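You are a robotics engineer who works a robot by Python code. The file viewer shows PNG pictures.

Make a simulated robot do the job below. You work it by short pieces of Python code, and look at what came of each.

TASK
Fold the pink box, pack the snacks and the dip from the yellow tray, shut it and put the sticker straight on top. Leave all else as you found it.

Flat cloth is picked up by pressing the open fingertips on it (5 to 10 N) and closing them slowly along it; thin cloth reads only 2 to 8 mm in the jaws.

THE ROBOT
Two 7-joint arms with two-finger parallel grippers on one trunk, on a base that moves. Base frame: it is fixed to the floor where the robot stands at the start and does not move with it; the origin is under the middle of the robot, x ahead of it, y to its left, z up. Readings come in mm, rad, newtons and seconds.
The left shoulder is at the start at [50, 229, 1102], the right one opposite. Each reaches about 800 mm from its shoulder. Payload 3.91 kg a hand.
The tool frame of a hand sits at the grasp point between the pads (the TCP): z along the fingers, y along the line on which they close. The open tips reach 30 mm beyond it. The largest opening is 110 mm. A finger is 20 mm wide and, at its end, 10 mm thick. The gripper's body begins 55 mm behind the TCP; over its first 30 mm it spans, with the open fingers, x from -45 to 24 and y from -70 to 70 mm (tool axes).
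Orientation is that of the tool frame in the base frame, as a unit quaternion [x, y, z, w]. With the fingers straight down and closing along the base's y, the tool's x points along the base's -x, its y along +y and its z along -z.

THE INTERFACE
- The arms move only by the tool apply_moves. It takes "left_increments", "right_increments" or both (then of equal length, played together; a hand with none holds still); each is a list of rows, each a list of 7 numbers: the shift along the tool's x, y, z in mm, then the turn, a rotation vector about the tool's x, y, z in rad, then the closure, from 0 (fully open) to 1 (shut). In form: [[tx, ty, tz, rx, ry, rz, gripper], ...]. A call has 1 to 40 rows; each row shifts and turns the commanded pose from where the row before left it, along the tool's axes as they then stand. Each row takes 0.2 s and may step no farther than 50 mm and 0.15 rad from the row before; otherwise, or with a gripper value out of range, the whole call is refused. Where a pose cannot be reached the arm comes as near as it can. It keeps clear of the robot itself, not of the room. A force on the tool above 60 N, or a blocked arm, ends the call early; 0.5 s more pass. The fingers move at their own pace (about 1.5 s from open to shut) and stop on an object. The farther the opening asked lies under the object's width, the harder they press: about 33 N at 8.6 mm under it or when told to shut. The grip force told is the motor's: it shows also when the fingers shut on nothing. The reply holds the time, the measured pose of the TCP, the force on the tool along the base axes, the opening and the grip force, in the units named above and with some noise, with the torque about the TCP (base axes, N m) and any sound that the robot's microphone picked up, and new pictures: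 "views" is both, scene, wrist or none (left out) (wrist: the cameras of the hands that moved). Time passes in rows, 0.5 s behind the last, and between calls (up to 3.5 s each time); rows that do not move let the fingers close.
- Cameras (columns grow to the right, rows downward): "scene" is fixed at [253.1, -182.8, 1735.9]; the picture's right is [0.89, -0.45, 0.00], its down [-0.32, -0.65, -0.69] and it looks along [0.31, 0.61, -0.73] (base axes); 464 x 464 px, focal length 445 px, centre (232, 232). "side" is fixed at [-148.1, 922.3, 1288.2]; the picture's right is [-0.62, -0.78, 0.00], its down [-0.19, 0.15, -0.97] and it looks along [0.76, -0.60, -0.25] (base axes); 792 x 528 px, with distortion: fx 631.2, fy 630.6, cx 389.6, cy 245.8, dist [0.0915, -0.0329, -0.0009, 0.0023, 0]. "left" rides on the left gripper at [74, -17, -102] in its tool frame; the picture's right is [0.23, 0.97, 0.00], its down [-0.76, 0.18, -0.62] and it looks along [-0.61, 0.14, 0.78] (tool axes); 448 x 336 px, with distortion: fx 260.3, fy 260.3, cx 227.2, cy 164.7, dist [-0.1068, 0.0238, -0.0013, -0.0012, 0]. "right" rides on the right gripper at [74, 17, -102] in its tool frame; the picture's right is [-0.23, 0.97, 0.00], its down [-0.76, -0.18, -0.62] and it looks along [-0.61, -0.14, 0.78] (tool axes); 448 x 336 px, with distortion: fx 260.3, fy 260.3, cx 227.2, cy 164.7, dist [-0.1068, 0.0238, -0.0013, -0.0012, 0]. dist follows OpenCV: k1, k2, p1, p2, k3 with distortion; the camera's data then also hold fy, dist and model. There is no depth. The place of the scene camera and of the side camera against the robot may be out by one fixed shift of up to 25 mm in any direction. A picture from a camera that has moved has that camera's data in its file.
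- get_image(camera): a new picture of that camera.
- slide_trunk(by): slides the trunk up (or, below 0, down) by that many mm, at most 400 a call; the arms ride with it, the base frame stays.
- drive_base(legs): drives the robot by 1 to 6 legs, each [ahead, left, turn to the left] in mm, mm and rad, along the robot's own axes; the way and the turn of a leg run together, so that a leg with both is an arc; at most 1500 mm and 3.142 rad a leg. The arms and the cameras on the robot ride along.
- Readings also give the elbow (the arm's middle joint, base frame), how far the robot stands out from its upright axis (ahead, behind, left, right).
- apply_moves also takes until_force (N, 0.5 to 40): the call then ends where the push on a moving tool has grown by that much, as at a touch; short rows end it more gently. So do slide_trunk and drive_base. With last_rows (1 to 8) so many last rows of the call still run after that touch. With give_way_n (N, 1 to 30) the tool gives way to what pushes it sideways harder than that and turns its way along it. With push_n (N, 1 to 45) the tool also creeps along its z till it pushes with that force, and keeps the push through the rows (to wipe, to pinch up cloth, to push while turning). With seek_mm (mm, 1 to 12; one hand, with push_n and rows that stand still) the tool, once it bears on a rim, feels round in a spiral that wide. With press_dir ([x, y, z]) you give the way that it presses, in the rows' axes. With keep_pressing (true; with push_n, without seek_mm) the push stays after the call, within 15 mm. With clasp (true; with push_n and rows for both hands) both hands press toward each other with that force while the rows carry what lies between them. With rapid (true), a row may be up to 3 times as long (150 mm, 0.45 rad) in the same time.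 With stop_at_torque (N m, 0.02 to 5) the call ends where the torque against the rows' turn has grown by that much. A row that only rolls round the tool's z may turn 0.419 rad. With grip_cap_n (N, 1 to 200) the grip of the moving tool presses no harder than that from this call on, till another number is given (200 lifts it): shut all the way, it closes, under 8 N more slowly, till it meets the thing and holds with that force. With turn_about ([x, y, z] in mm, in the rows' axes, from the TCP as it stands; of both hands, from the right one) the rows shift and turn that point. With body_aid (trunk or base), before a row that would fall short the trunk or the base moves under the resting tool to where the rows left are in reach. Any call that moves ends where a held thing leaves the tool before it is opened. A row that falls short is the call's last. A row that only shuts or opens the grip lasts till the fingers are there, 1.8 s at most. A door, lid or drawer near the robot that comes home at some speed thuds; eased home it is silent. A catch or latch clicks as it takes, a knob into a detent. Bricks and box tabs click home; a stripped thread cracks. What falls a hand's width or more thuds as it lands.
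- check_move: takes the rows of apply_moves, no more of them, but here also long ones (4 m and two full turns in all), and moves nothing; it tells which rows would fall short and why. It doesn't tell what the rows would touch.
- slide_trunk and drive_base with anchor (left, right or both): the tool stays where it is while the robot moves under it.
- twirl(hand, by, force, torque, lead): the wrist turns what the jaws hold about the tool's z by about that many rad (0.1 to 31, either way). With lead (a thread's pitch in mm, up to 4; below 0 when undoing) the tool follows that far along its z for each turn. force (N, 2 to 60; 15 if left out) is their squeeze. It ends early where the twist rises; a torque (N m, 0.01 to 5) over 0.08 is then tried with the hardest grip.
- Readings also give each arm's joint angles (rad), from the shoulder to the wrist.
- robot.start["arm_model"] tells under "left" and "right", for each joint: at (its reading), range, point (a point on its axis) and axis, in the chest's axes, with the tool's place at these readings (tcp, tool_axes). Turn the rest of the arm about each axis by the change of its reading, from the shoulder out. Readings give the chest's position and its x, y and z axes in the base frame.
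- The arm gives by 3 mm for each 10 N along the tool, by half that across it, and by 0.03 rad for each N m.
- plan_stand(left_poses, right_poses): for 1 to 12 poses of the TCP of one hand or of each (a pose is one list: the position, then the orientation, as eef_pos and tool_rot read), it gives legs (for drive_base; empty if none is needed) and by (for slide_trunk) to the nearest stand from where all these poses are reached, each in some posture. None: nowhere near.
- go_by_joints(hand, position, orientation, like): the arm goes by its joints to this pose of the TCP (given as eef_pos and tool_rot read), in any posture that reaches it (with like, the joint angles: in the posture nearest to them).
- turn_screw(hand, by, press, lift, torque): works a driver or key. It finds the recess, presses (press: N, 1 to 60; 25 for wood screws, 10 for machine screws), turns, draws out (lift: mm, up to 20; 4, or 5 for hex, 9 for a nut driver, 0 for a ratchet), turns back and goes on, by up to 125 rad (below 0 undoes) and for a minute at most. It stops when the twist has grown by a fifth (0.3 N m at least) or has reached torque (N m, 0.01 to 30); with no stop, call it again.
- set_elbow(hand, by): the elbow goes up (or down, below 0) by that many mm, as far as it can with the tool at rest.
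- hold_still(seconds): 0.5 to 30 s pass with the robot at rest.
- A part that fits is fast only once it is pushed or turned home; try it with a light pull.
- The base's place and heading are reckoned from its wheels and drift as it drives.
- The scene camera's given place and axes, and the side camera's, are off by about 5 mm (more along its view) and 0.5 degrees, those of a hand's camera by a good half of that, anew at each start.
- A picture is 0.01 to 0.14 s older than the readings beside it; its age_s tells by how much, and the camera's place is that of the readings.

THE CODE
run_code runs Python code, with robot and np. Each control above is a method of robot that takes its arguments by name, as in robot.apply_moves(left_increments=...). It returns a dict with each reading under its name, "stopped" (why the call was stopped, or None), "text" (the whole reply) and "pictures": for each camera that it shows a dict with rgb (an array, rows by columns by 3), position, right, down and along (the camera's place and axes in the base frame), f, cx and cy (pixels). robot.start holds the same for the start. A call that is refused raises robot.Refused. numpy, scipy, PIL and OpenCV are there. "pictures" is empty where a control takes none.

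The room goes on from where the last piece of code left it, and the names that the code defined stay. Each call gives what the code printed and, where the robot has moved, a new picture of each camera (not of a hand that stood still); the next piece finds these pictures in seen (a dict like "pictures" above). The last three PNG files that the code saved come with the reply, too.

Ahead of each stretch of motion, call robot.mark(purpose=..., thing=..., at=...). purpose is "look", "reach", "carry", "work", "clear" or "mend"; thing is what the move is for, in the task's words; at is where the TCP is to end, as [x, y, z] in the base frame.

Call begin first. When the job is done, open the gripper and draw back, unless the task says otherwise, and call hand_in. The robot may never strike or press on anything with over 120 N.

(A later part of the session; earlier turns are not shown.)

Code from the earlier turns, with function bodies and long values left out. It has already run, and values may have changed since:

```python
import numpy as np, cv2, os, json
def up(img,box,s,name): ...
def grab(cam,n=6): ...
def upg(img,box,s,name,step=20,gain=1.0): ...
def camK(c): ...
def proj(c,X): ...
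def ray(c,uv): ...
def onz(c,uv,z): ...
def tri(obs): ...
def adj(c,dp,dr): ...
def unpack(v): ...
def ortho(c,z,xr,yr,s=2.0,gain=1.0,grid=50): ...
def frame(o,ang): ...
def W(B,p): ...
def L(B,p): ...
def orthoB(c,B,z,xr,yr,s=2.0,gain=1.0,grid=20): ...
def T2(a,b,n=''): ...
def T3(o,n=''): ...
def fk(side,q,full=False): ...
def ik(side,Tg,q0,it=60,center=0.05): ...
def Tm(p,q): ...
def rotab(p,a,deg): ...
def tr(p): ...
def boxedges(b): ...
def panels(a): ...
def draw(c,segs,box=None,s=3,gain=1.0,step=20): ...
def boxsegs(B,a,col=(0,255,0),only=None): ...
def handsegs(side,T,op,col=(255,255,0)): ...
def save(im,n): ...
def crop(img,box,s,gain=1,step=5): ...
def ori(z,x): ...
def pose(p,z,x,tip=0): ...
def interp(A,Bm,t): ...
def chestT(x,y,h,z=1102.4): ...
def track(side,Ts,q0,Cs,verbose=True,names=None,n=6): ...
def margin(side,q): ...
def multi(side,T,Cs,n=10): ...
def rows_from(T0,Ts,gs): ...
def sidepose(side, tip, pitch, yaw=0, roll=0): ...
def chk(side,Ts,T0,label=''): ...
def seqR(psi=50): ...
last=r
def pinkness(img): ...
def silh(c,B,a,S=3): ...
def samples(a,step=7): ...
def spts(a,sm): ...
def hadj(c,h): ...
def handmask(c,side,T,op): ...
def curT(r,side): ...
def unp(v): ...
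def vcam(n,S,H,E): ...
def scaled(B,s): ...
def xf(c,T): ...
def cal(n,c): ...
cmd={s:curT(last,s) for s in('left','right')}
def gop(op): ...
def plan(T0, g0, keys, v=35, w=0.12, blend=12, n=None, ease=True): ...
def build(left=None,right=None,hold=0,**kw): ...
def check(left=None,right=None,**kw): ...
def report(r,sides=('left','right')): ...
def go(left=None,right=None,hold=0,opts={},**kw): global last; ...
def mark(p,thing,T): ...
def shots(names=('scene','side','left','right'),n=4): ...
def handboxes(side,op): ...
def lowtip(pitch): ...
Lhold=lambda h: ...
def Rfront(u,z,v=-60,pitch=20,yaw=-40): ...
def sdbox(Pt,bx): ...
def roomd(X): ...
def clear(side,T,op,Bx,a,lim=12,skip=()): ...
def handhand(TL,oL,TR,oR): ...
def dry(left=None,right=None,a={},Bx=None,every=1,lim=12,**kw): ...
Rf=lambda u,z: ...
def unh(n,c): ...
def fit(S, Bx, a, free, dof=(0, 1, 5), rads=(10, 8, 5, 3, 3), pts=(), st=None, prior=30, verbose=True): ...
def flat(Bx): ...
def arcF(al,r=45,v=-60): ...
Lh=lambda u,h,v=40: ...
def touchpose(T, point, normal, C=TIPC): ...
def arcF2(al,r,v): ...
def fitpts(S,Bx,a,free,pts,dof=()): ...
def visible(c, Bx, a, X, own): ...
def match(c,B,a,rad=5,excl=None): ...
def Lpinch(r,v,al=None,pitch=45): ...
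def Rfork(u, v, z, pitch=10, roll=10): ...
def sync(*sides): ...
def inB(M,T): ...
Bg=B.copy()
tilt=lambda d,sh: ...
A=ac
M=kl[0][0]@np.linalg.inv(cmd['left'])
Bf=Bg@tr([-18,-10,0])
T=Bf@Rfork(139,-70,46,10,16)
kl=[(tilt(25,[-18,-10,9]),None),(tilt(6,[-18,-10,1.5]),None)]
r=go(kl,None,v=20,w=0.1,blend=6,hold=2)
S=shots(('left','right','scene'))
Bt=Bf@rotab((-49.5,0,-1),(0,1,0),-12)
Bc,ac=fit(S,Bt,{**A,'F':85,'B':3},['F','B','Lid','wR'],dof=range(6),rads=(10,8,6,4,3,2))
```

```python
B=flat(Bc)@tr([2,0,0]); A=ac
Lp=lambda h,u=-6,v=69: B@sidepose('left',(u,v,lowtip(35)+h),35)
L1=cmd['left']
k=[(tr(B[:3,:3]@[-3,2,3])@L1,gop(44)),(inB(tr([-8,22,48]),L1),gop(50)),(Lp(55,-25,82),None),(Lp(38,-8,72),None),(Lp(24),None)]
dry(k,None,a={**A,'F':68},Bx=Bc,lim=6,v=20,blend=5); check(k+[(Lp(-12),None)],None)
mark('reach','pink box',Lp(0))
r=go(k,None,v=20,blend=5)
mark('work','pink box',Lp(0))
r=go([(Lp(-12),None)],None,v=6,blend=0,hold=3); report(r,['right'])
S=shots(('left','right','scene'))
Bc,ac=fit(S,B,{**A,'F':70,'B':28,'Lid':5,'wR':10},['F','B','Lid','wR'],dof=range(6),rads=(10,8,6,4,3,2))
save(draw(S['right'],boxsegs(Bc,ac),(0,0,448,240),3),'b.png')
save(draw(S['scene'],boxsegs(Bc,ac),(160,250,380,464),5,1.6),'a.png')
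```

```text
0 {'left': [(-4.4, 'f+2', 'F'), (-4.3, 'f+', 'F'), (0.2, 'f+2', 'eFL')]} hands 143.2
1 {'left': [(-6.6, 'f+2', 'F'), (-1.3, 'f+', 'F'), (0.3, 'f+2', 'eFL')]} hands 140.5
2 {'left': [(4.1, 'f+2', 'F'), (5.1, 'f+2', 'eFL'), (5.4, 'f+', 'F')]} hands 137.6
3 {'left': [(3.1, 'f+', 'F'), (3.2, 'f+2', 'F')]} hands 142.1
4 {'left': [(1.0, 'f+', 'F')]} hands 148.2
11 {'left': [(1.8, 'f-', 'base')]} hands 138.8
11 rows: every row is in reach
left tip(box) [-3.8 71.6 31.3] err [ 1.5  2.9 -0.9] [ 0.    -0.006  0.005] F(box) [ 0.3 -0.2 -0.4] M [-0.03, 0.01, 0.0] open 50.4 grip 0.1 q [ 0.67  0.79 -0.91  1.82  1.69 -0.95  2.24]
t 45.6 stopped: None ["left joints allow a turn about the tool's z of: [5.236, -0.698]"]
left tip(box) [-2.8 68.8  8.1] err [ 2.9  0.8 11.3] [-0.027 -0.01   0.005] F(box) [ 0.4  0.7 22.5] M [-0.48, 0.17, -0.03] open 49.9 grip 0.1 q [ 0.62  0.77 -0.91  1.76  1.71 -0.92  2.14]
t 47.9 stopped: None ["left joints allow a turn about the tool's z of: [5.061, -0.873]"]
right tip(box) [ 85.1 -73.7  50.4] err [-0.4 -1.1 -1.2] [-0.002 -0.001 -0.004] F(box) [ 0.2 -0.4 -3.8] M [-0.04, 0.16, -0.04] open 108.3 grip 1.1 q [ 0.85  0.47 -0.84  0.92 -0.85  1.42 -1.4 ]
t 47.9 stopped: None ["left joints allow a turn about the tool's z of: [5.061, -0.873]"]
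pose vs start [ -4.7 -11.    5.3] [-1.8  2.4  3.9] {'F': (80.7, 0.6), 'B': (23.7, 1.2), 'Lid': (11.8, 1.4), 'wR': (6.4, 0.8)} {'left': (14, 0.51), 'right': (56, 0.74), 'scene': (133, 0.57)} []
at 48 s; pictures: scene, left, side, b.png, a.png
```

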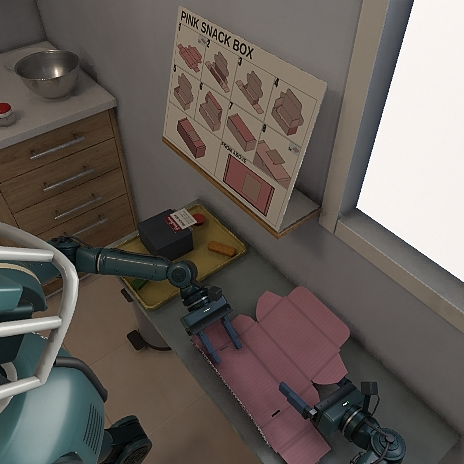

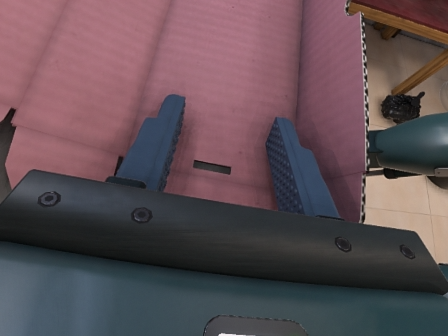

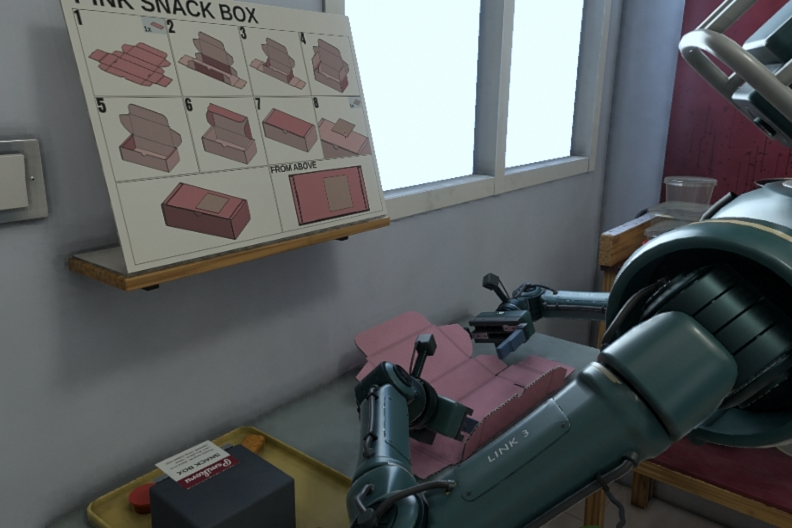

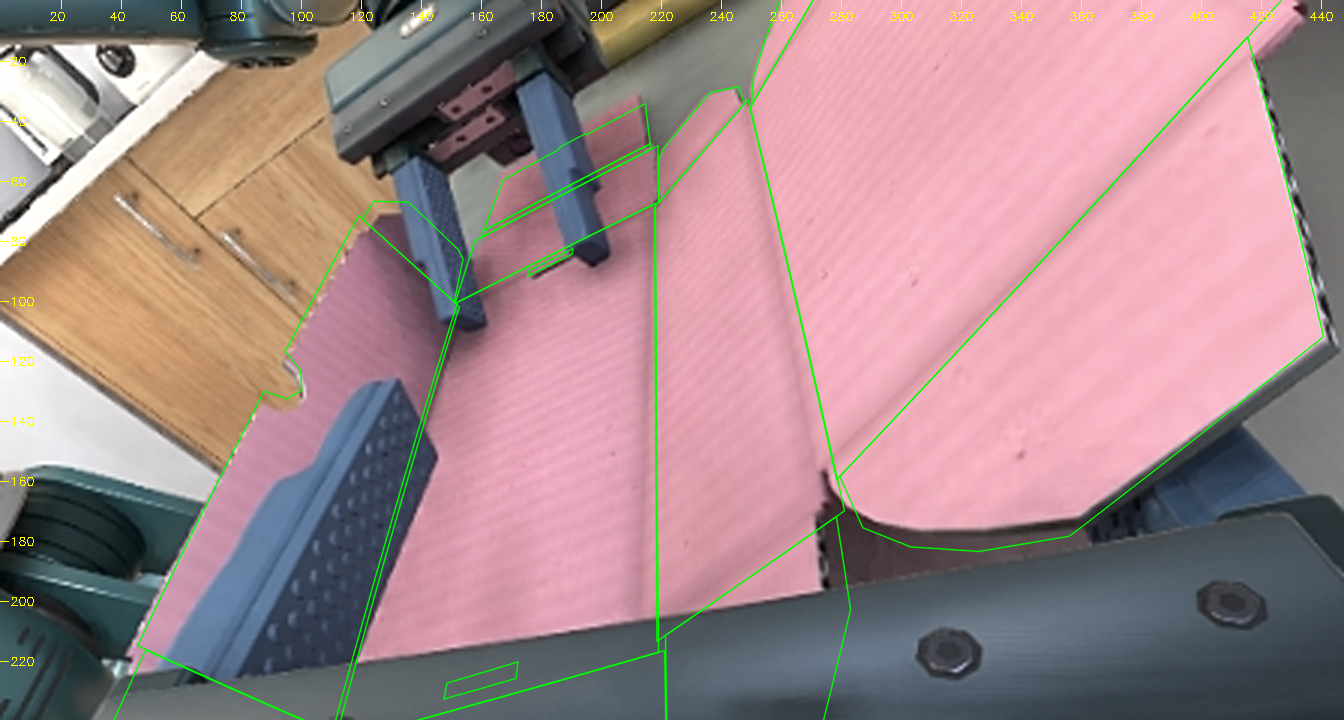

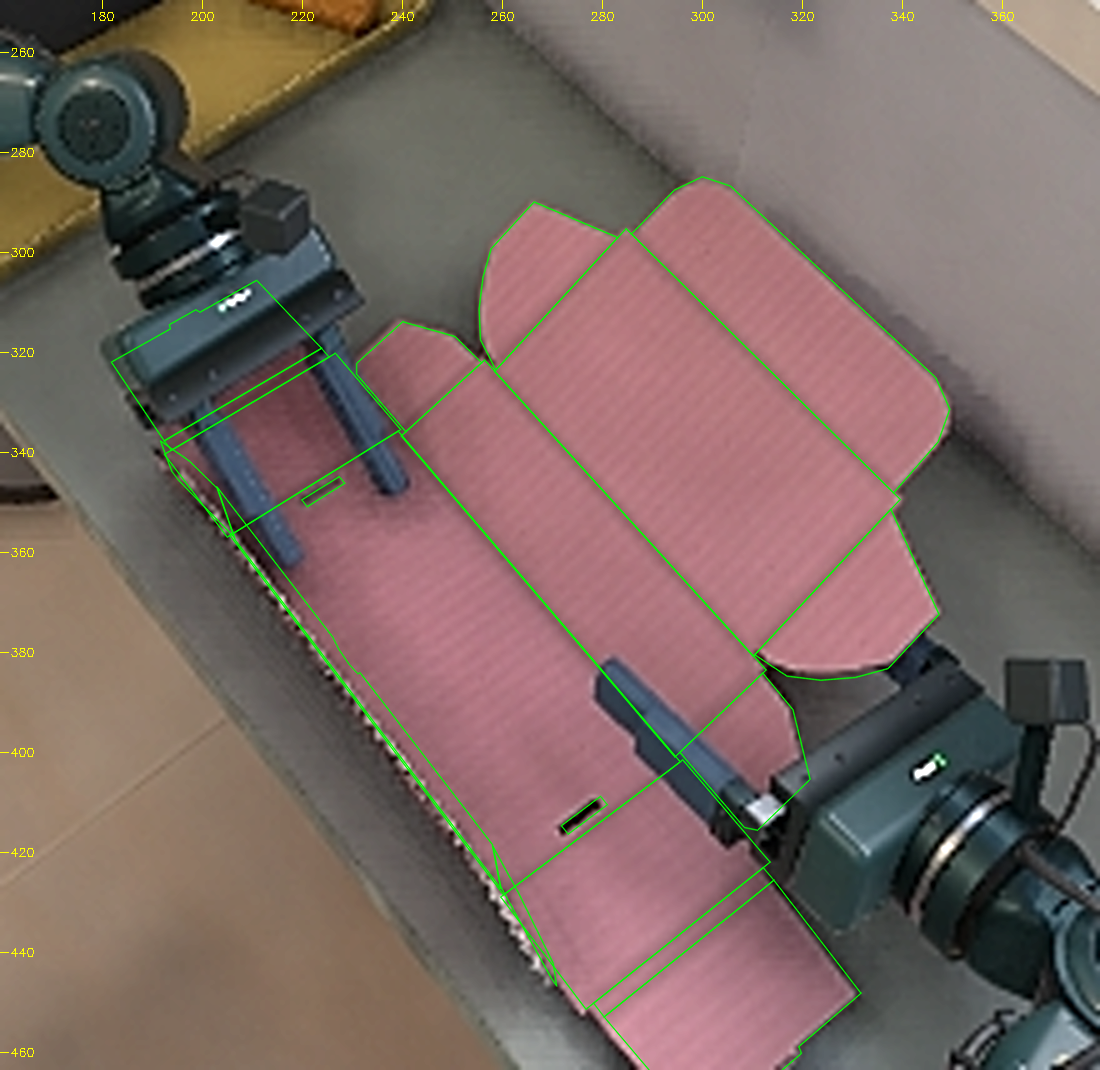

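```python
B=flat(Bc)
print(L(B,W(cmd['right'],[10,55,30])))
kr=[(B@Rfork(112,-67,48,10,15),0),(B@Rfork(84,-66,52,10,13),0)]
mark('work','pink box back wall',kr[-1][0])
r=go([(tr([0,0,-4.5])@cmd['left'],None)],None,v=5,blend=0)
r=go(None,kr,v=9,blend=3,hold=3); report(r,['left'])
S=shots(('left','right','scene'))
Bc,ac=fit(S,B,{**A,'F':70,'B':55,'Lid':8,'wR':3,'oL':0},['F','B','Lid','wR','oL'],dof=range(6),rads=(12,10,8,6,4,3,2))
save(draw(S['right'],boxsegs(Bc,ac),(0,0,448,240),3),'b.png')
save(draw(S['scene'],boxsegs(Bc,ac),(160,250,380,464),5,1.6),'a.png')
```

```text
[140.09631293 -67.54540253  46.        ]
left tip(box) [-3.4 72.   6.4] err [ 3.4  1.  14. ] [-0.031 -0.011  0.005] F(box) [-0.2  1.6 28.2] M [-0.63, 0.25, -0.06] open 49.9 grip 0.1 q [ 0.61  0.76 -0.91  1.76  1.72 -0.91  2.13]
t 48.4 stopped: None ["left joints allow a turn about the tool's z of: [5.061, -0.873]"]
right tip(box) [ 27.9 -68.4  55.9] err [-0.4 -0.7  1.2] [-0.001 -0.003 -0.009] F(box) [ 2.3 -1.9 -1.4] M [-0.02, 0.09, -0.14] open 108.6 grip 1.6 q [ 0.68  0.66 -0.82  1.3  -0.82  1.25 -1.37]
t 50.9 stopped: None ["right joints allow a turn about the tool's z of: [5.236, -1.745]"]
left tip(box) [-3.5 71.5  6.5] err [ 3.3  0.6 14. ] [-0.033 -0.011  0.005] F(box) [-1.   0.1 27.4] M [-0.56, 0.26, 0.0] open 49.9 grip 0.1 q [ 0.61  0.76 -0.91  1.76  1.72 -0.91  2.13]
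t 50.9 stopped: None ["right joints allow a turn about the tool's z of: [5.236, -1.745]"]
pose vs start [-11.3 -13.3   0.6] [ 0.2 -1.1  0.3] {'F': (77.0, 0.5), 'B': (50.8, 1.0), 'Lid': (6.7, 1.1), 'wR': (2.5, 3.2), 'oL': (9.2, 6.1)} {'left': (21, 0.48), 'right': (25, 1.21), 'scene': (144, 0.24)} []
at 51 s; pictures: scene, right, side, b.png, a.png
```

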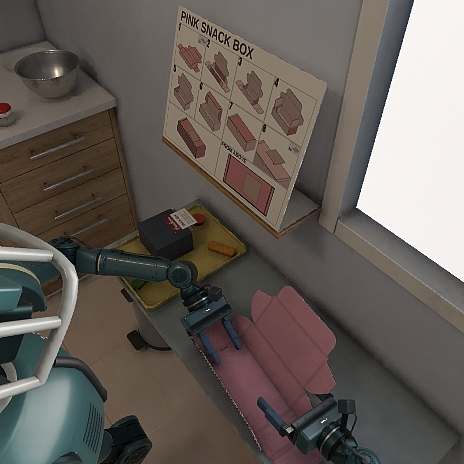

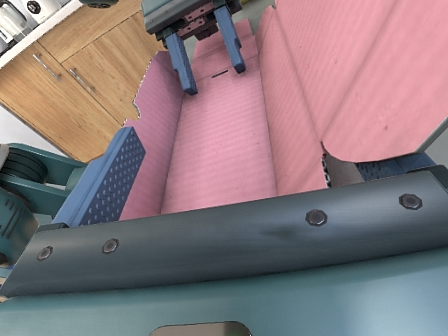

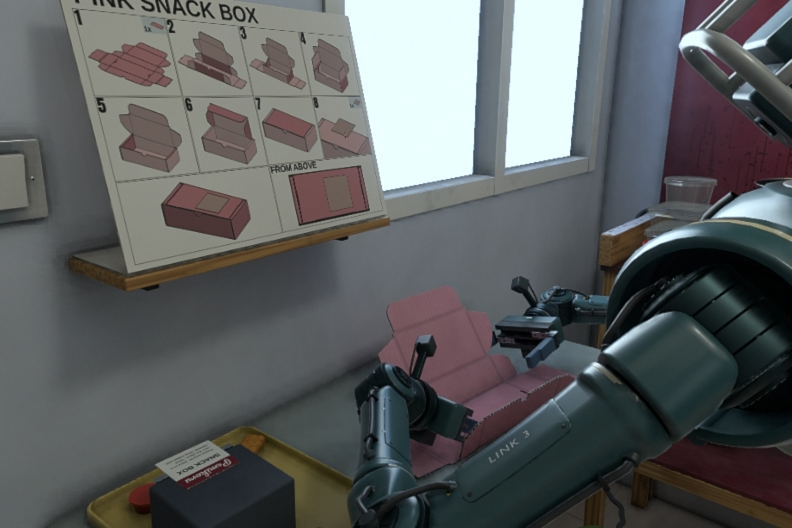

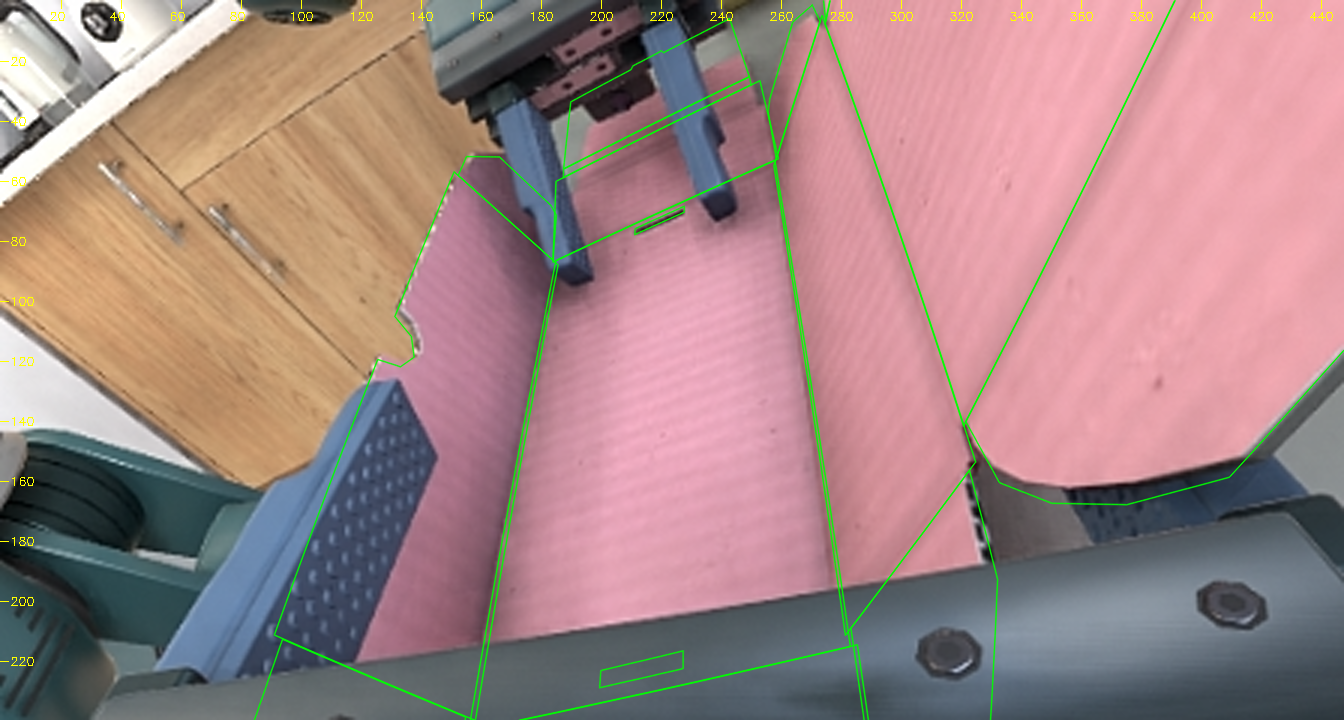

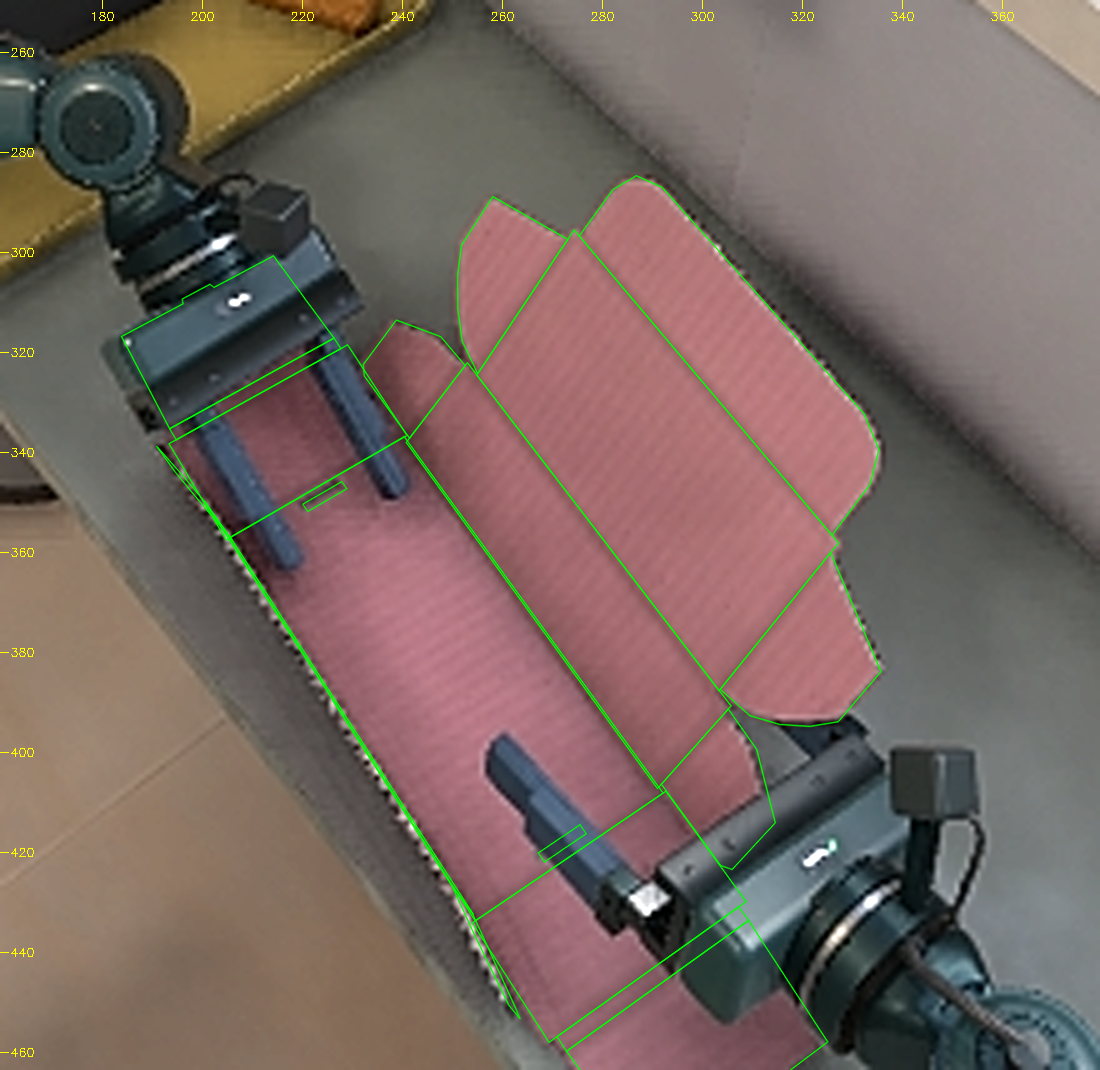

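```python
B=flat(Bc); A=ac; A['oL']=0
c=L(B,W(cmd['left'],[0,0,30]))
Ln=inB(tr([0,0,-2])@rotab(c,(0,1,0),0.7),cmd['left'])
kr=[(B@Rfork(66,-67,57,10,12),0),(B@Rfork(44,-67,61,10,10),0)]
print(clear('right',kr[-1][0],109,B,{**A,'B':102,'Lid':0},12)); print(clear('left',curT(last,'left'),50,B,{**A,'B':102,'Lid':0},8,skip=('base','oL')))
mark('work','pink box back wall',kr[-1][0])
r=go([(Ln,None),(Ln,None)],None,v=5,blend=0)
r=go(None,kr,v=9,blend=3,hold=3); report(r,['left'])
S=shots(('left','right','scene','side'))
Bc,ac=fit(S,B@tr([-5,0,0])@rotab((0,0,0),(0,0,1),-3),{**A,'B':92,'Lid':0,'wR':0},['F','B','Lid','wL'],rads=(12,10,8,6,4,3,2))
save(draw(S['right'],boxsegs(Bc,ac),(0,0,448,240),3),'b.png')
save(draw(S['scene'],boxsegs(Bc,ac),(160,250,380,464),5,1.6),'a.png')
```

```text
[(1.1, 'f+', 'B'), (2.6, 'f+2', 'B'), (2.7, 'f+2', 'eBR'), (4.8, 'f+', 'Lid'), (5.0, 'f+2', 'Lid'), (5.2, 'f+', 'wR'), (5.3, 'f+2', 'wR')]
[(0.8, 'f+', 'table'), (1.1, 'f-', 'table'), (4.0, 'f-2', 'eBL'), (5.2, 'f-2', 'B'), (5.9, 'body', 'eFL'), (6.4, 'body', 'wL'), (7.2, 'f-3', 'eBL')]
left tip(box) [-1.  73.4  6.4] err [ 3.6  0.7 15.8] [-0.034 -0.017  0.007] F(box) [-1.5  0.2 30.1] M [-0.55, -0.07, -0.02] open 50.0 grip 0.2 q [ 0.61  0.76 -0.91  1.75  1.72 -0.92  2.13]
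t 51.4 stopped: None ["left joints allow a turn about the tool's z of: [5.061, -0.873]"]
right tip(box) [-11.8 -69.1  62.1] err [-0.3 -0.4  1.3] [-0.001 -0.009 -0.012] F(box) [ 2.2  1.2 -0.2] M [-0.01, -0.06, -0.04] open 108.5 grip 1.2 q [ 0.5   0.82 -0.76  1.62 -0.81  1.06 -1.37]
t 53.9 stopped: None ["right joints allow a turn about the tool's z of: [5.411, -1.745]"]
left tip(box) [-1.  73.5  6.5] err [ 3.5  0.8 15.8] [-0.035 -0.019  0.007] F(box) [-0.5 -0.8 29.7] M [-0.6, -0.05, 0.0] open 50.0 grip 0.5 q [ 0.61  0.76 -0.91  1.75  1.72 -0.92  2.13]
t 53.9 stopped: None ["right joints allow a turn about the tool's z of: [5.411, -1.745]"]
pose vs start [-23.8 -11.9   0. ] [ 0.   0.  -5.5] {'F': (78.6, 0.4), 'B': (82.9, 0.4), 'Lid': (0.0, 0.5), 'wL': (-10.9, 1.4)} {'left': (25, 0.33), 'right': (27, 0.51), 'scene': (76, 0.23), 'side': (85, 0.4)} []
at 54 s; pictures: scene, right, side, b.png, a.png
```

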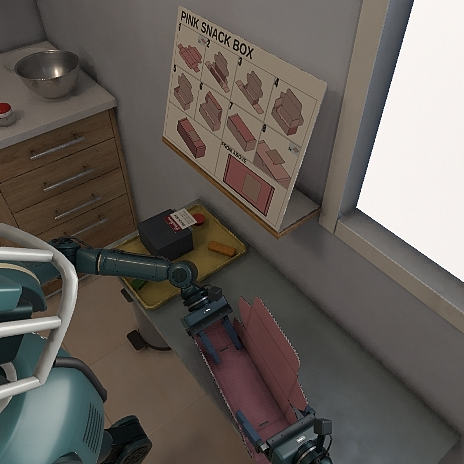

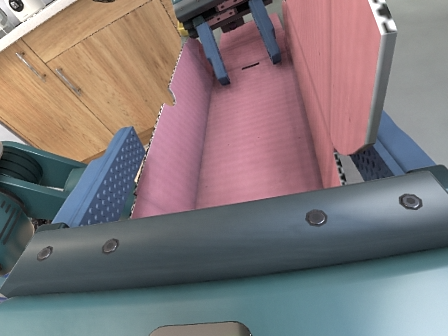

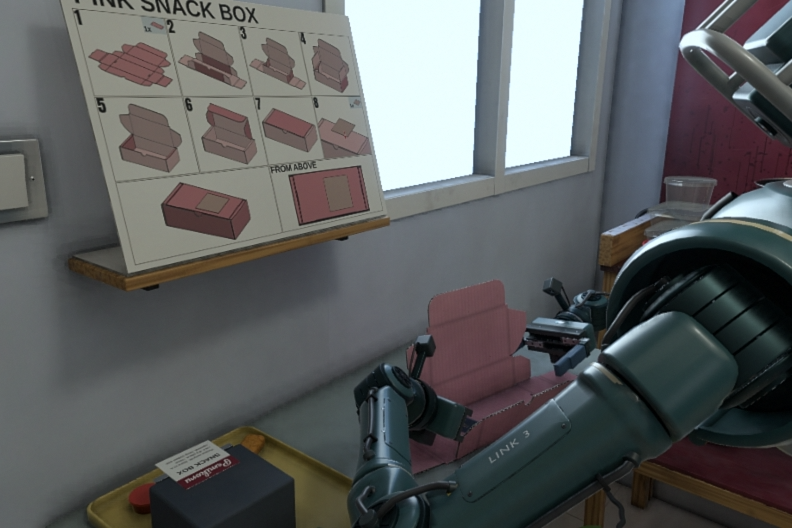

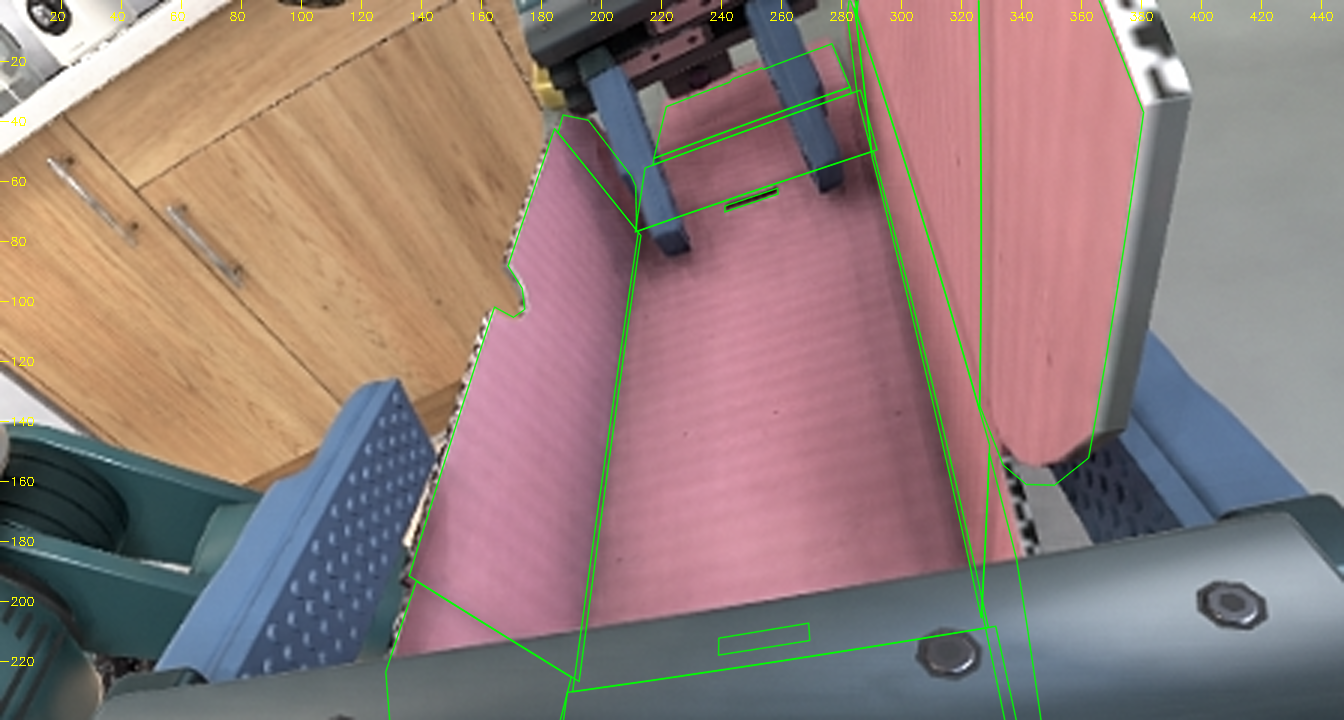

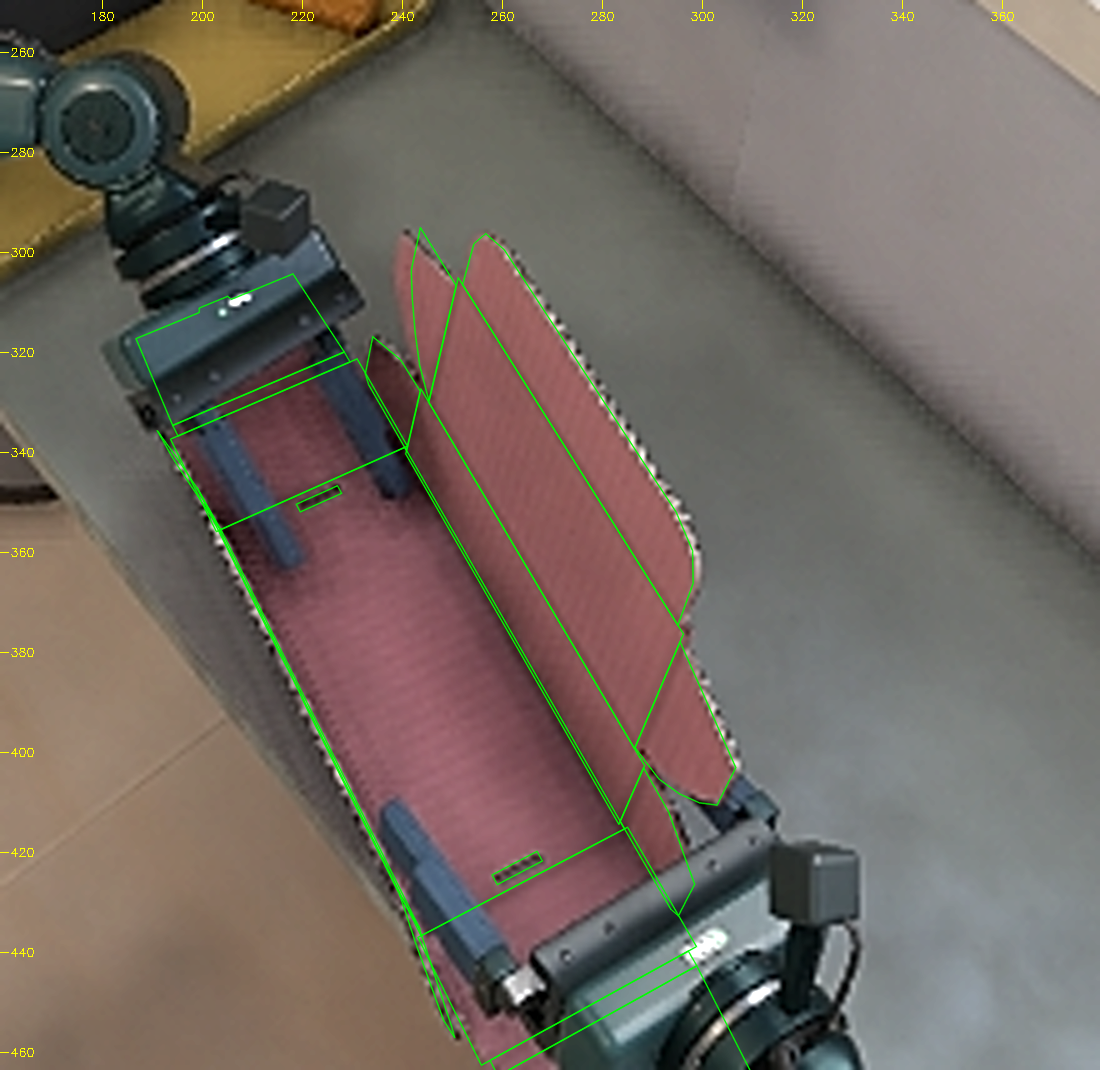

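```python
B=flat(Bc); A=ac; A['wL']=0
print(L(B,W(curT(last,'right'),[[10,54,30],[-10,54,30],[-10,-54,30]])).round(1))
Bp=B@rotab((0,75,0),(0,0,1),-2)
T=Bp@Rfork(37,-68,71,10,5)
print(L(B,W(T,[[10,54,30],[-10,54,30],[-10,-54,30]])).round(1),clear('right',T,108.5,Bp,{**A,'B':105},12))
mark('work','pink box back wall',T)
r=go(None,[(T,0)],v=20,blend=0,ease=False); report(r,['left'])
S=shots(('left','right','scene','side'),3)
Bc,ac=fit(S,Bp,{**A,'B':100},['F','B','Lid'],rads=(12,10,8,6,4,3,2))
print(L(Bc,W(curT(last,'right'),[[10,54,30],[-10,54,30],[-10,-54,30]])).round(1))
save(draw(S['right'],boxsegs(Bc,ac),(0,0,448,240),3),'b.png')
```

```text
[[ 62.3 -63.5  62.8]
 [ 59.4 -67.3  43.4]
 [-46.7 -76.7  61.3]]
[[ 31.  -69.2  71.1]
 [ 29.2 -72.6  51.5]
 [-78.4 -68.8  60.9]] [(0.3, 'f+', 'B'), (0.3, 'f+', 'Lid'), (1.7, 'f+', 'wR'), (2.1, 'f+2', 'wR'), (3.5, 'f+2', 'Lid'), (4.0, 'f+2', 'B'), (6.4, 'f+2', 'eBR')]
right tip(box) [-25.9 -69.8  66.4] err [-2.4 -0.8  0.5] [-0.003 -0.009 -0.005] F(box) [ 3. -0.  0.] M [0.01, -0.06, -0.09] open 108.4 grip 1.6 q [ 0.32  0.94 -0.7   1.88 -0.84  0.79 -1.41]
t 54.9 stopped: None ["right joints allow a turn about the tool's z of: [5.585, -1.745]"]
left tip(box) [ 3.8 74.1  7.9] err [ 3.3  2.  17.3] [-0.032 -0.017  0.005] F(box) [-1.1  0.6 30.1] M [-0.54, -0.02, -0.08] open 50.0 grip 0.1 q [ 0.61  0.76 -0.91  1.75  1.72 -0.92  2.13]
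t 54.9 stopped: None ["right joints allow a turn about the tool's z of: [5.585, -1.745]"]
pose vs start [-37.3 -14.1   0. ] [  0.    0.  -13.1] {'F': (76.8, 0.6), 'B': (91.9, 0.6), 'Lid': (-0.8, 0.6)} {'left': (30, 0.47), 'right': (31, 1.07), 'scene': (41, 0.24), 'side': (75, 0.41)} []
[[ 50.4 -60.6  72. ]
 [ 49.2 -64.2  52.4]
 [-58.  -74.3  60.8]]
at 55 s; pictures: scene, right, side, b.png
```

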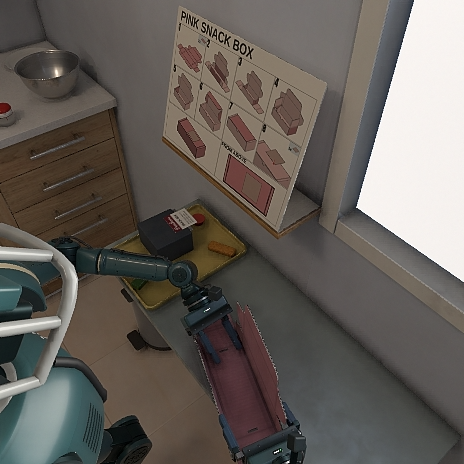

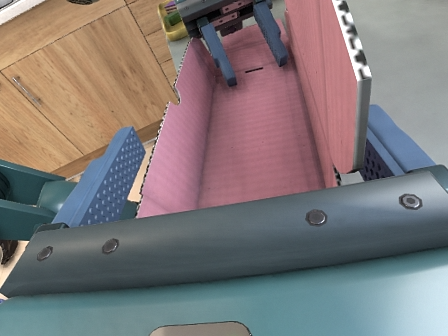

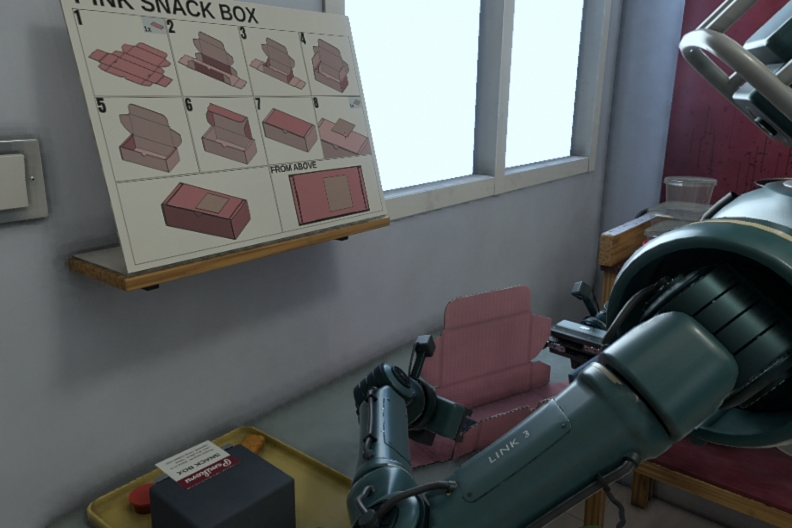

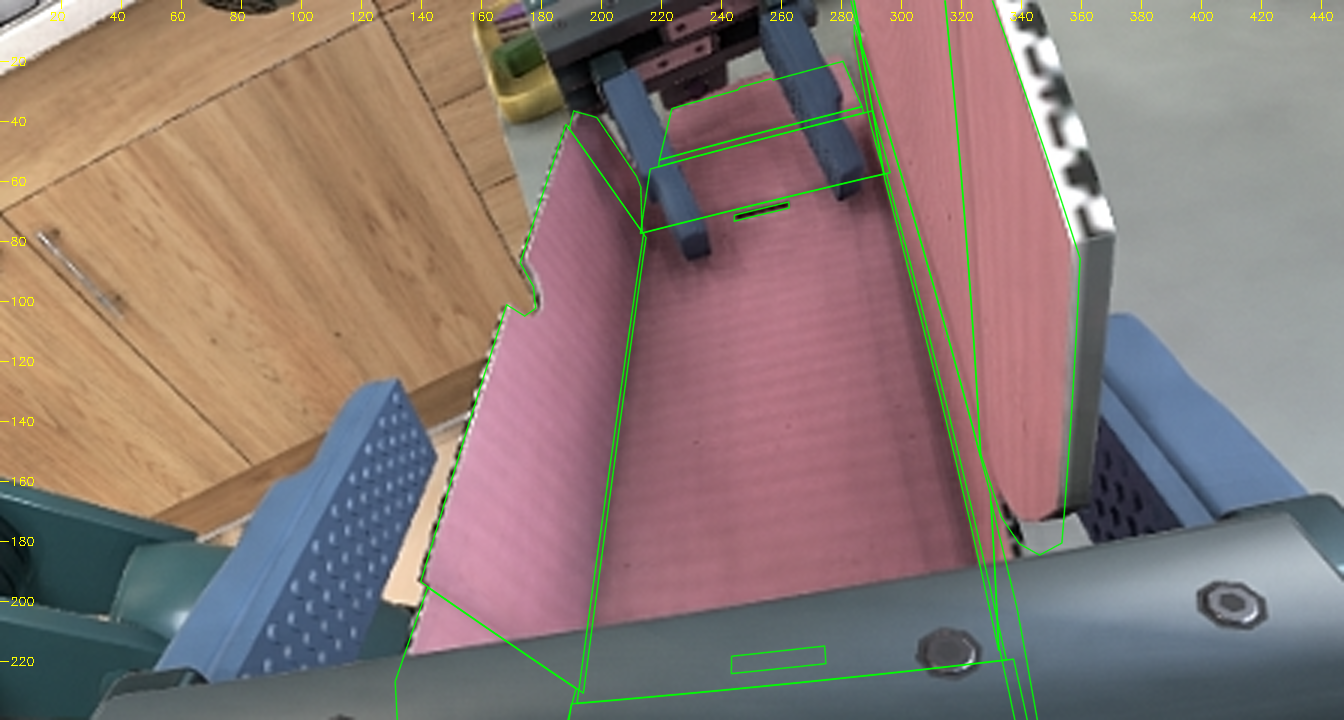

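```python
B=flat(Bc); A=ac
kr=[(B@Rfork(49,-66,86,10,-3),0),(B@Rfork(42,-68,100,10,-12),0),(B@Rfork(30,-68,102,10,-12),0)]
for T,_ in kr: print(L(B,W(T,[[10,54,30],[-10,54,30],[-10,-54,30]])).round(1).tolist(),clear('right',T,108.5,B,{**A,'B':96},9))
print(clear('left',curT(last,'left'),50,B,{**A,'B':101},8,skip=('base','oL')))
check(None,kr,v=10,blend=3)
mark('work','pink box back wall',kr[-1][0])
r=go(None,kr,v=10,w=0.08,blend=3); report(r,['left'])
S=shots(('left','right','scene','side'),3)
Bc,ac=fit(S,B,{**A,'B':98,'Lid':3},['F','B','Lid'],rads=(12,10,8,6,4,3,2))
print(L(Bc,W(curT(last,'right'),[[10,54,30],[-10,54,30],[-10,-54,30]])).round(1))
save(draw(S['right'],boxsegs(Bc,ac),(0,0,448,240),3),'b.png')
```

```text
[[48.0, -66.0, 85.9], [49.0, -69.5, 66.3], [-58.8, -69.5, 60.6]] [(7.7, 'f-', 'F'), (7.8, 'f+', 'Lid'), (7.8, 'f+', 'wR'), (7.8, 'f+2', 'wR'), (7.9, 'f+2', 'Lid'), (8.9, 'body', 'wR'), (9.0, 'f+3', 'wR')]
[[41.0, -68.0, 99.8], [45.1, -71.5, 80.5], [-60.5, -71.5, 58.1]] [(1.3, 'f+2', 'wR'), (2.3, 'f+', 'Lid'), (2.3, 'f+2', 'Lid'), (2.4, 'f+', 'wR'), (3.2, 'f+3', 'wR'), (5.1, 'f-', 'F')]
[[29.0, -68.0, 101.8], [33.1, -71.5, 82.5], [-72.5, -71.5, 60.1]] [(-5.4, 'f+2', 'wR'), (-2.7, 'f+', 'Lid'), (-2.2, 'f+', 'wR'), (-0.3, 'f+2', 'Lid'), (3.0, 'f+3', 'wR')]
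[(0.4, 'body', 'eFL'), (2.3, 'f-', 'table'), (2.4, 'f+', 'table'), (3.3, 'f-2', 'eBL'), (3.7, 'f-', 'B'), (5.7, 'f-2', 'B'), (6.1, 'f-', 'eBL')]
6 rows: every row is in reach
right tip(box) [-22.9 -71.   81.5] err [-1.5 -1.1  0.6] [-0.001  0.003 -0.007] F(box) [ 1.9 -0.  -0.7] M [0.03, 0.0, -0.03] open 108.3 grip 0.7 q [ 0.13  1.02 -0.6   2.09 -0.92  0.56 -1.61]
t 56.8 stopped: None ["right joints allow a turn about the tool's z of: [6.109, -1.571]"]
left tip(box) [ 6.8 79.   8. ] err [ 3.4  1.8 17.4] [-0.031 -0.018  0.005] F(box) [-1.1  0.3 28.5] M [-0.49, -0.02, -0.06] open 49.8 grip 0.0 q [ 0.61  0.76 -0.91  1.75  1.72 -0.92  2.13]
t 56.8 stopped: None ["right joints allow a turn about the tool's z of: [6.109, -1.571]"]
pose vs start [-35.5 -14.5   0. ] [  0.    0.  -14.2] {'F': (70.2, 0.5), 'B': (103.8, 0.4), 'Lid': (-1.1, 0.5)} {'left': (34, 0.28), 'right': (28, 0.25), 'scene': (36, 0.26), 'side': (68, 0.48)} []
[[ 27.4 -69.2 102.2]
 [ 31.5 -72.6  83. ]
 [-74.2 -73.9  60.8]]
at 57 s; pictures: scene, right, side, b.png
```

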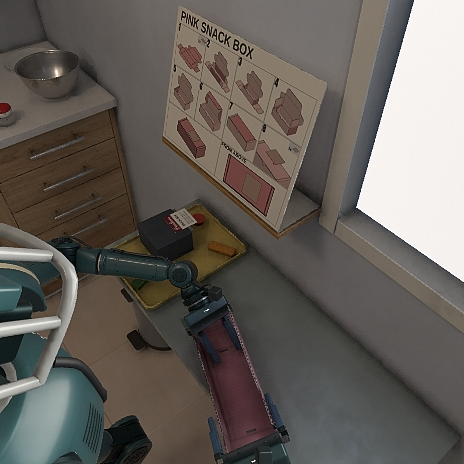

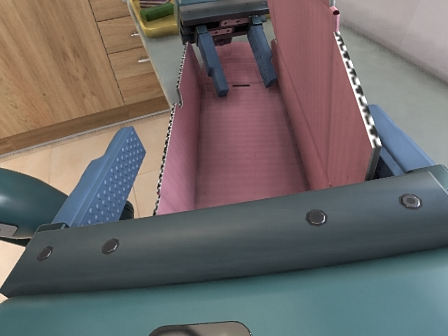

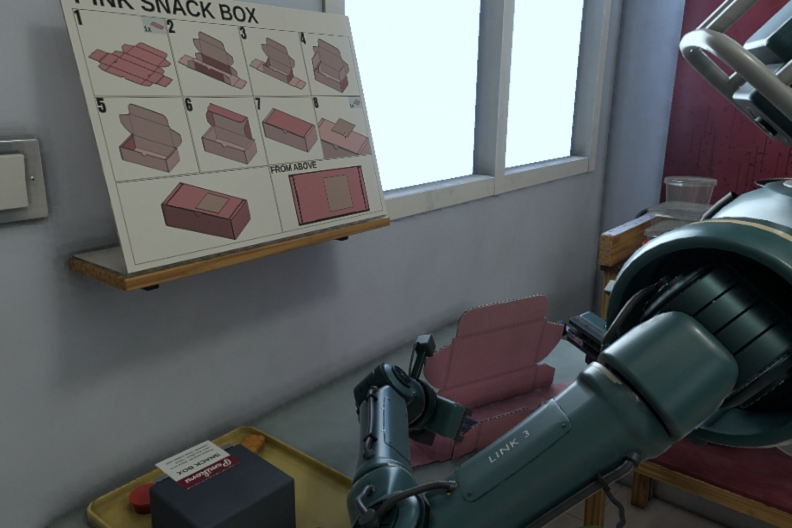

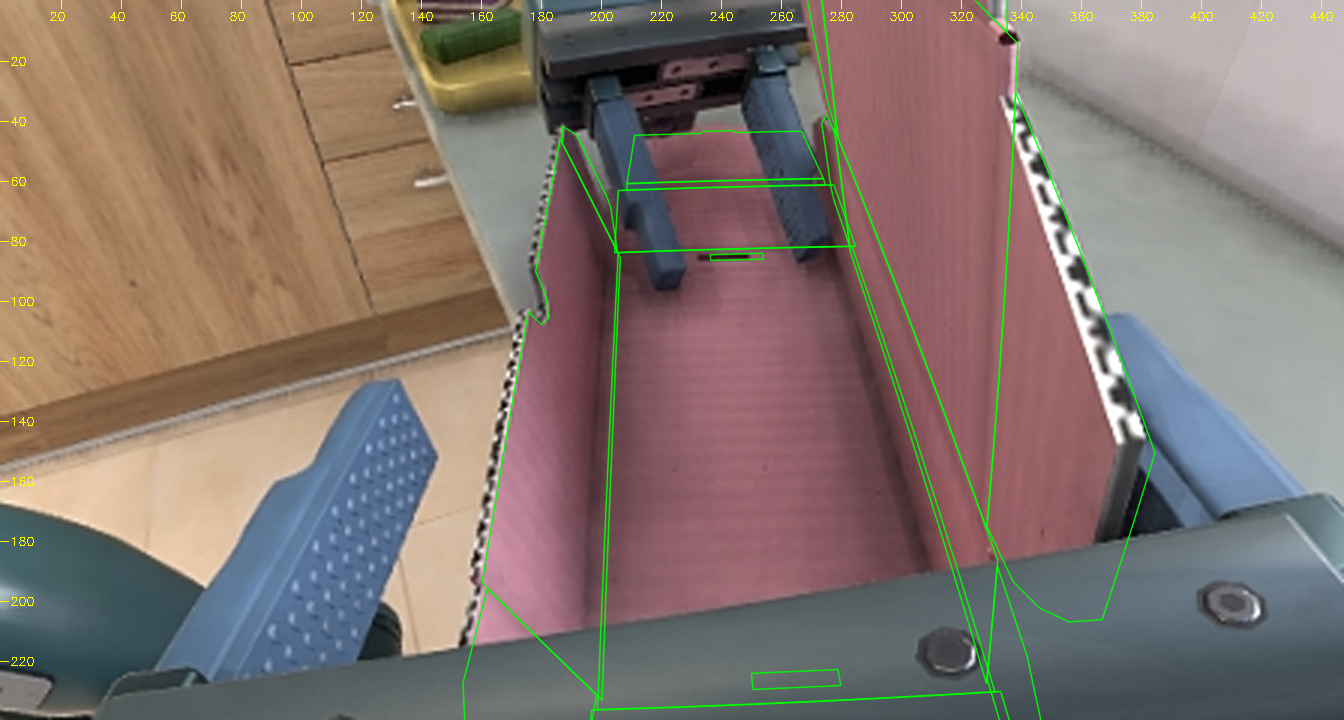

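```python
Bc,ac=fit(S,Bc,{**ac,'F':77},['F','B','Lid'],rads=(4,3,2),pts=[('right','slotL',0,(232,86.3)),('right','slotL',1,(249,86))])
B=flat(Bc); A=ac
E3=[[10,54,30],[-10,54,30],[-10,-54,30]]
print(L(B,W(curT(last,'right'),E3)).round(1))
save(draw(S['right'],boxsegs(Bc,ac),(0,0,448,240),3),'b.png')
```

```text
pose vs start [-39.5 -13.1   0. ] [  0.    0.  -14.2] {'F': (75.5, 0.5), 'B': (99.6, 0.4), 'Lid': (3.7, 0.5)} {'left': (32, 0.45), 'right': (27, 0.7), 'scene': (51, 1.53), 'side': (77, 0.32)} [[1.0, -0.0], [1.7, -0.2]]
[[ 31.5 -69.5 102.2]
 [ 35.6 -73.   83. ]
 [-70.1 -74.2  60.8]]
at 57 s; pictures: b.png
```

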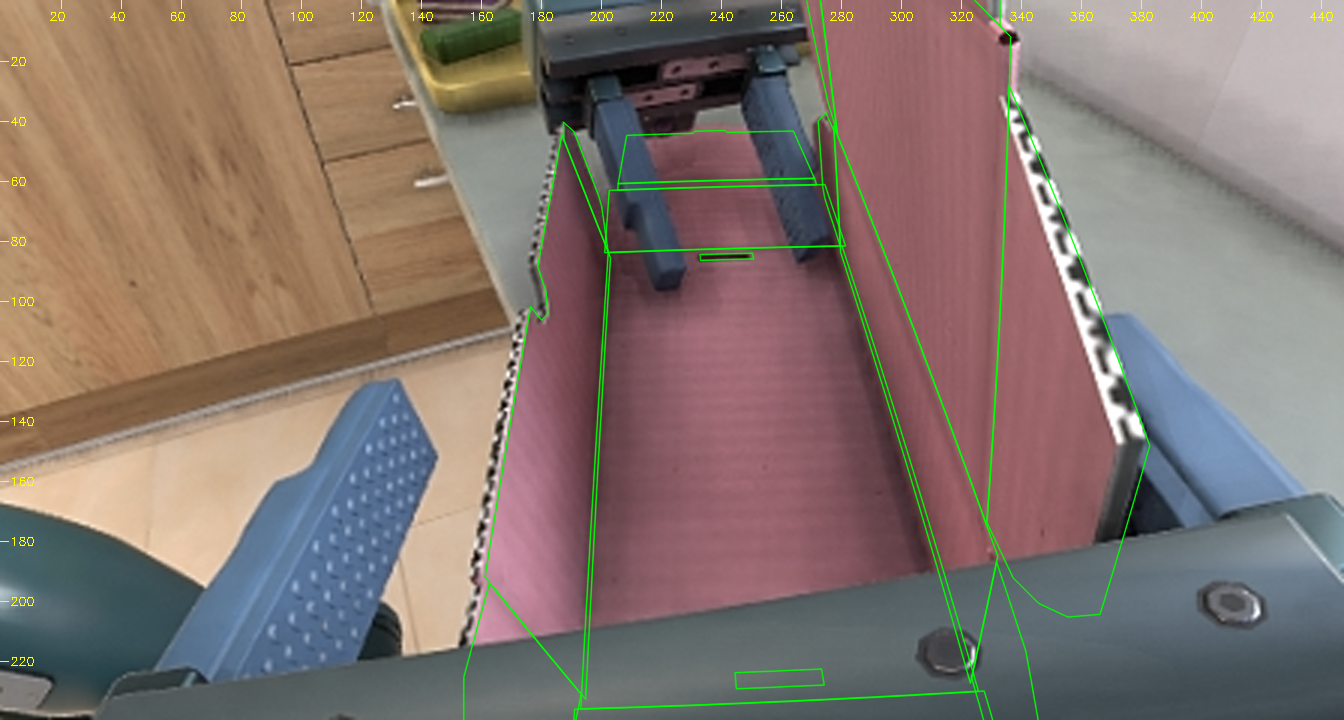

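```python
R0=cmd['right'].copy()
Rs=lambda u,v,z,pitch=10: B@sidepose('right',(u,v,z),pitch)
kr=[(inB(tr([0,0,-18]),R0),0),(B@sidepose('right',(-2,-75,56),10,roll=-5),0),(Rs(12,-78,52),0)]
mark('work','pink box walls',kr[-1][0])
r=go(None,kr,v=10,w=0.08,blend=3)
L0=cmd['left'].copy()
kl=[(tr([0,0,26])@L0,None),(tr([0,0,30])@L0@tr([0,0,-45]),None),(B@sidepose('left',(-25,190,85),42),gop(30))]
dry(kl,None,a={**A,'F':103,'B':74,'Lid':0},lim=6,v=20,blend=5)
S=shots(('left','right','scene','side'),3)
Bc,ac=fit(S,B,{**A,'F':103,'B':74,'Lid':0},['F','B','Lid'],rads=(12,10,8,6,4,3,2))
save(draw(S['right'],boxsegs(Bc,ac),(0,0,448,240),3),'b.png')
```

```text
right tip(box) [  9.6 -77.7  52.5] err [-2.3  0.7  0.5] [-0.002 -0.003 -0.001] F(box) [-0.9  2.7  0.9] M [0.04, 0.09, -0.03] open 108.5 grip 2.5 q [ 0.2   0.95 -0.63  1.91 -0.85  0.68 -1.52]
t 58.8 stopped: None ["right joints allow a turn about the tool's z of: [5.934, -1.745]"]
0 {'left': [(-9.9, 'f-', 'table'), (-9.2, 'f+', 'table'), (-6.8, 'f+2', 'eFL'), (-4.8, 'f-', 'base'), (-4.3, 'f+', 'base'), (-3.9, 'body', 'eFL'), (-3.4, 'f-', 'oL')]} hands 146.1
1 {'left': [(-6.9, 'f+2', 'eFL'), (-4.8, 'f+2', 'F'), (0.5, 'f+3', 'eFL'), (0.5, 'f-', 'base'), (1.2, 'f+', 'base'), (3.2, 'f-', 'table'), (3.7, 'body', 'eFL')]} hands 143.4
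2 {'left': [(-6.8, 'f+2', 'eFL'), (-6.2, 'f+2', 'F'), (2.1, 'f+', 'F'), (3.1, 'f+', 'eFL')]} hands 148.6
3 {'left': [(-4.5, 'f+2', 'eFL'), (-3.2, 'f+', 'eFL'), (-2.9, 'f+', 'F'), (3.4, 'f+2', 'F')]} hands 159.4
4 {'left': [(-4.6, 'f+', 'eFL'), (-2.9, 'f+', 'F'), (3.9, 'f+2', 'eFL')]} hands 171.6
5 {'left': [(-0.9, 'f+', 'eFL')]} hands 188.3
pose vs start [-40.7 -13.    0. ] [  0.    0.  -14.1] {'F': (96.7, 0.3), 'B': (80.3, 0.4), 'Lid': (1.0, 0.5)} {'left': (24, 0.2), 'right': (21, 2.04), 'scene': (80, 0.25), 'side': (71, 0.49)} []
at 59 s; pictures: scene, right, side, b.png
```

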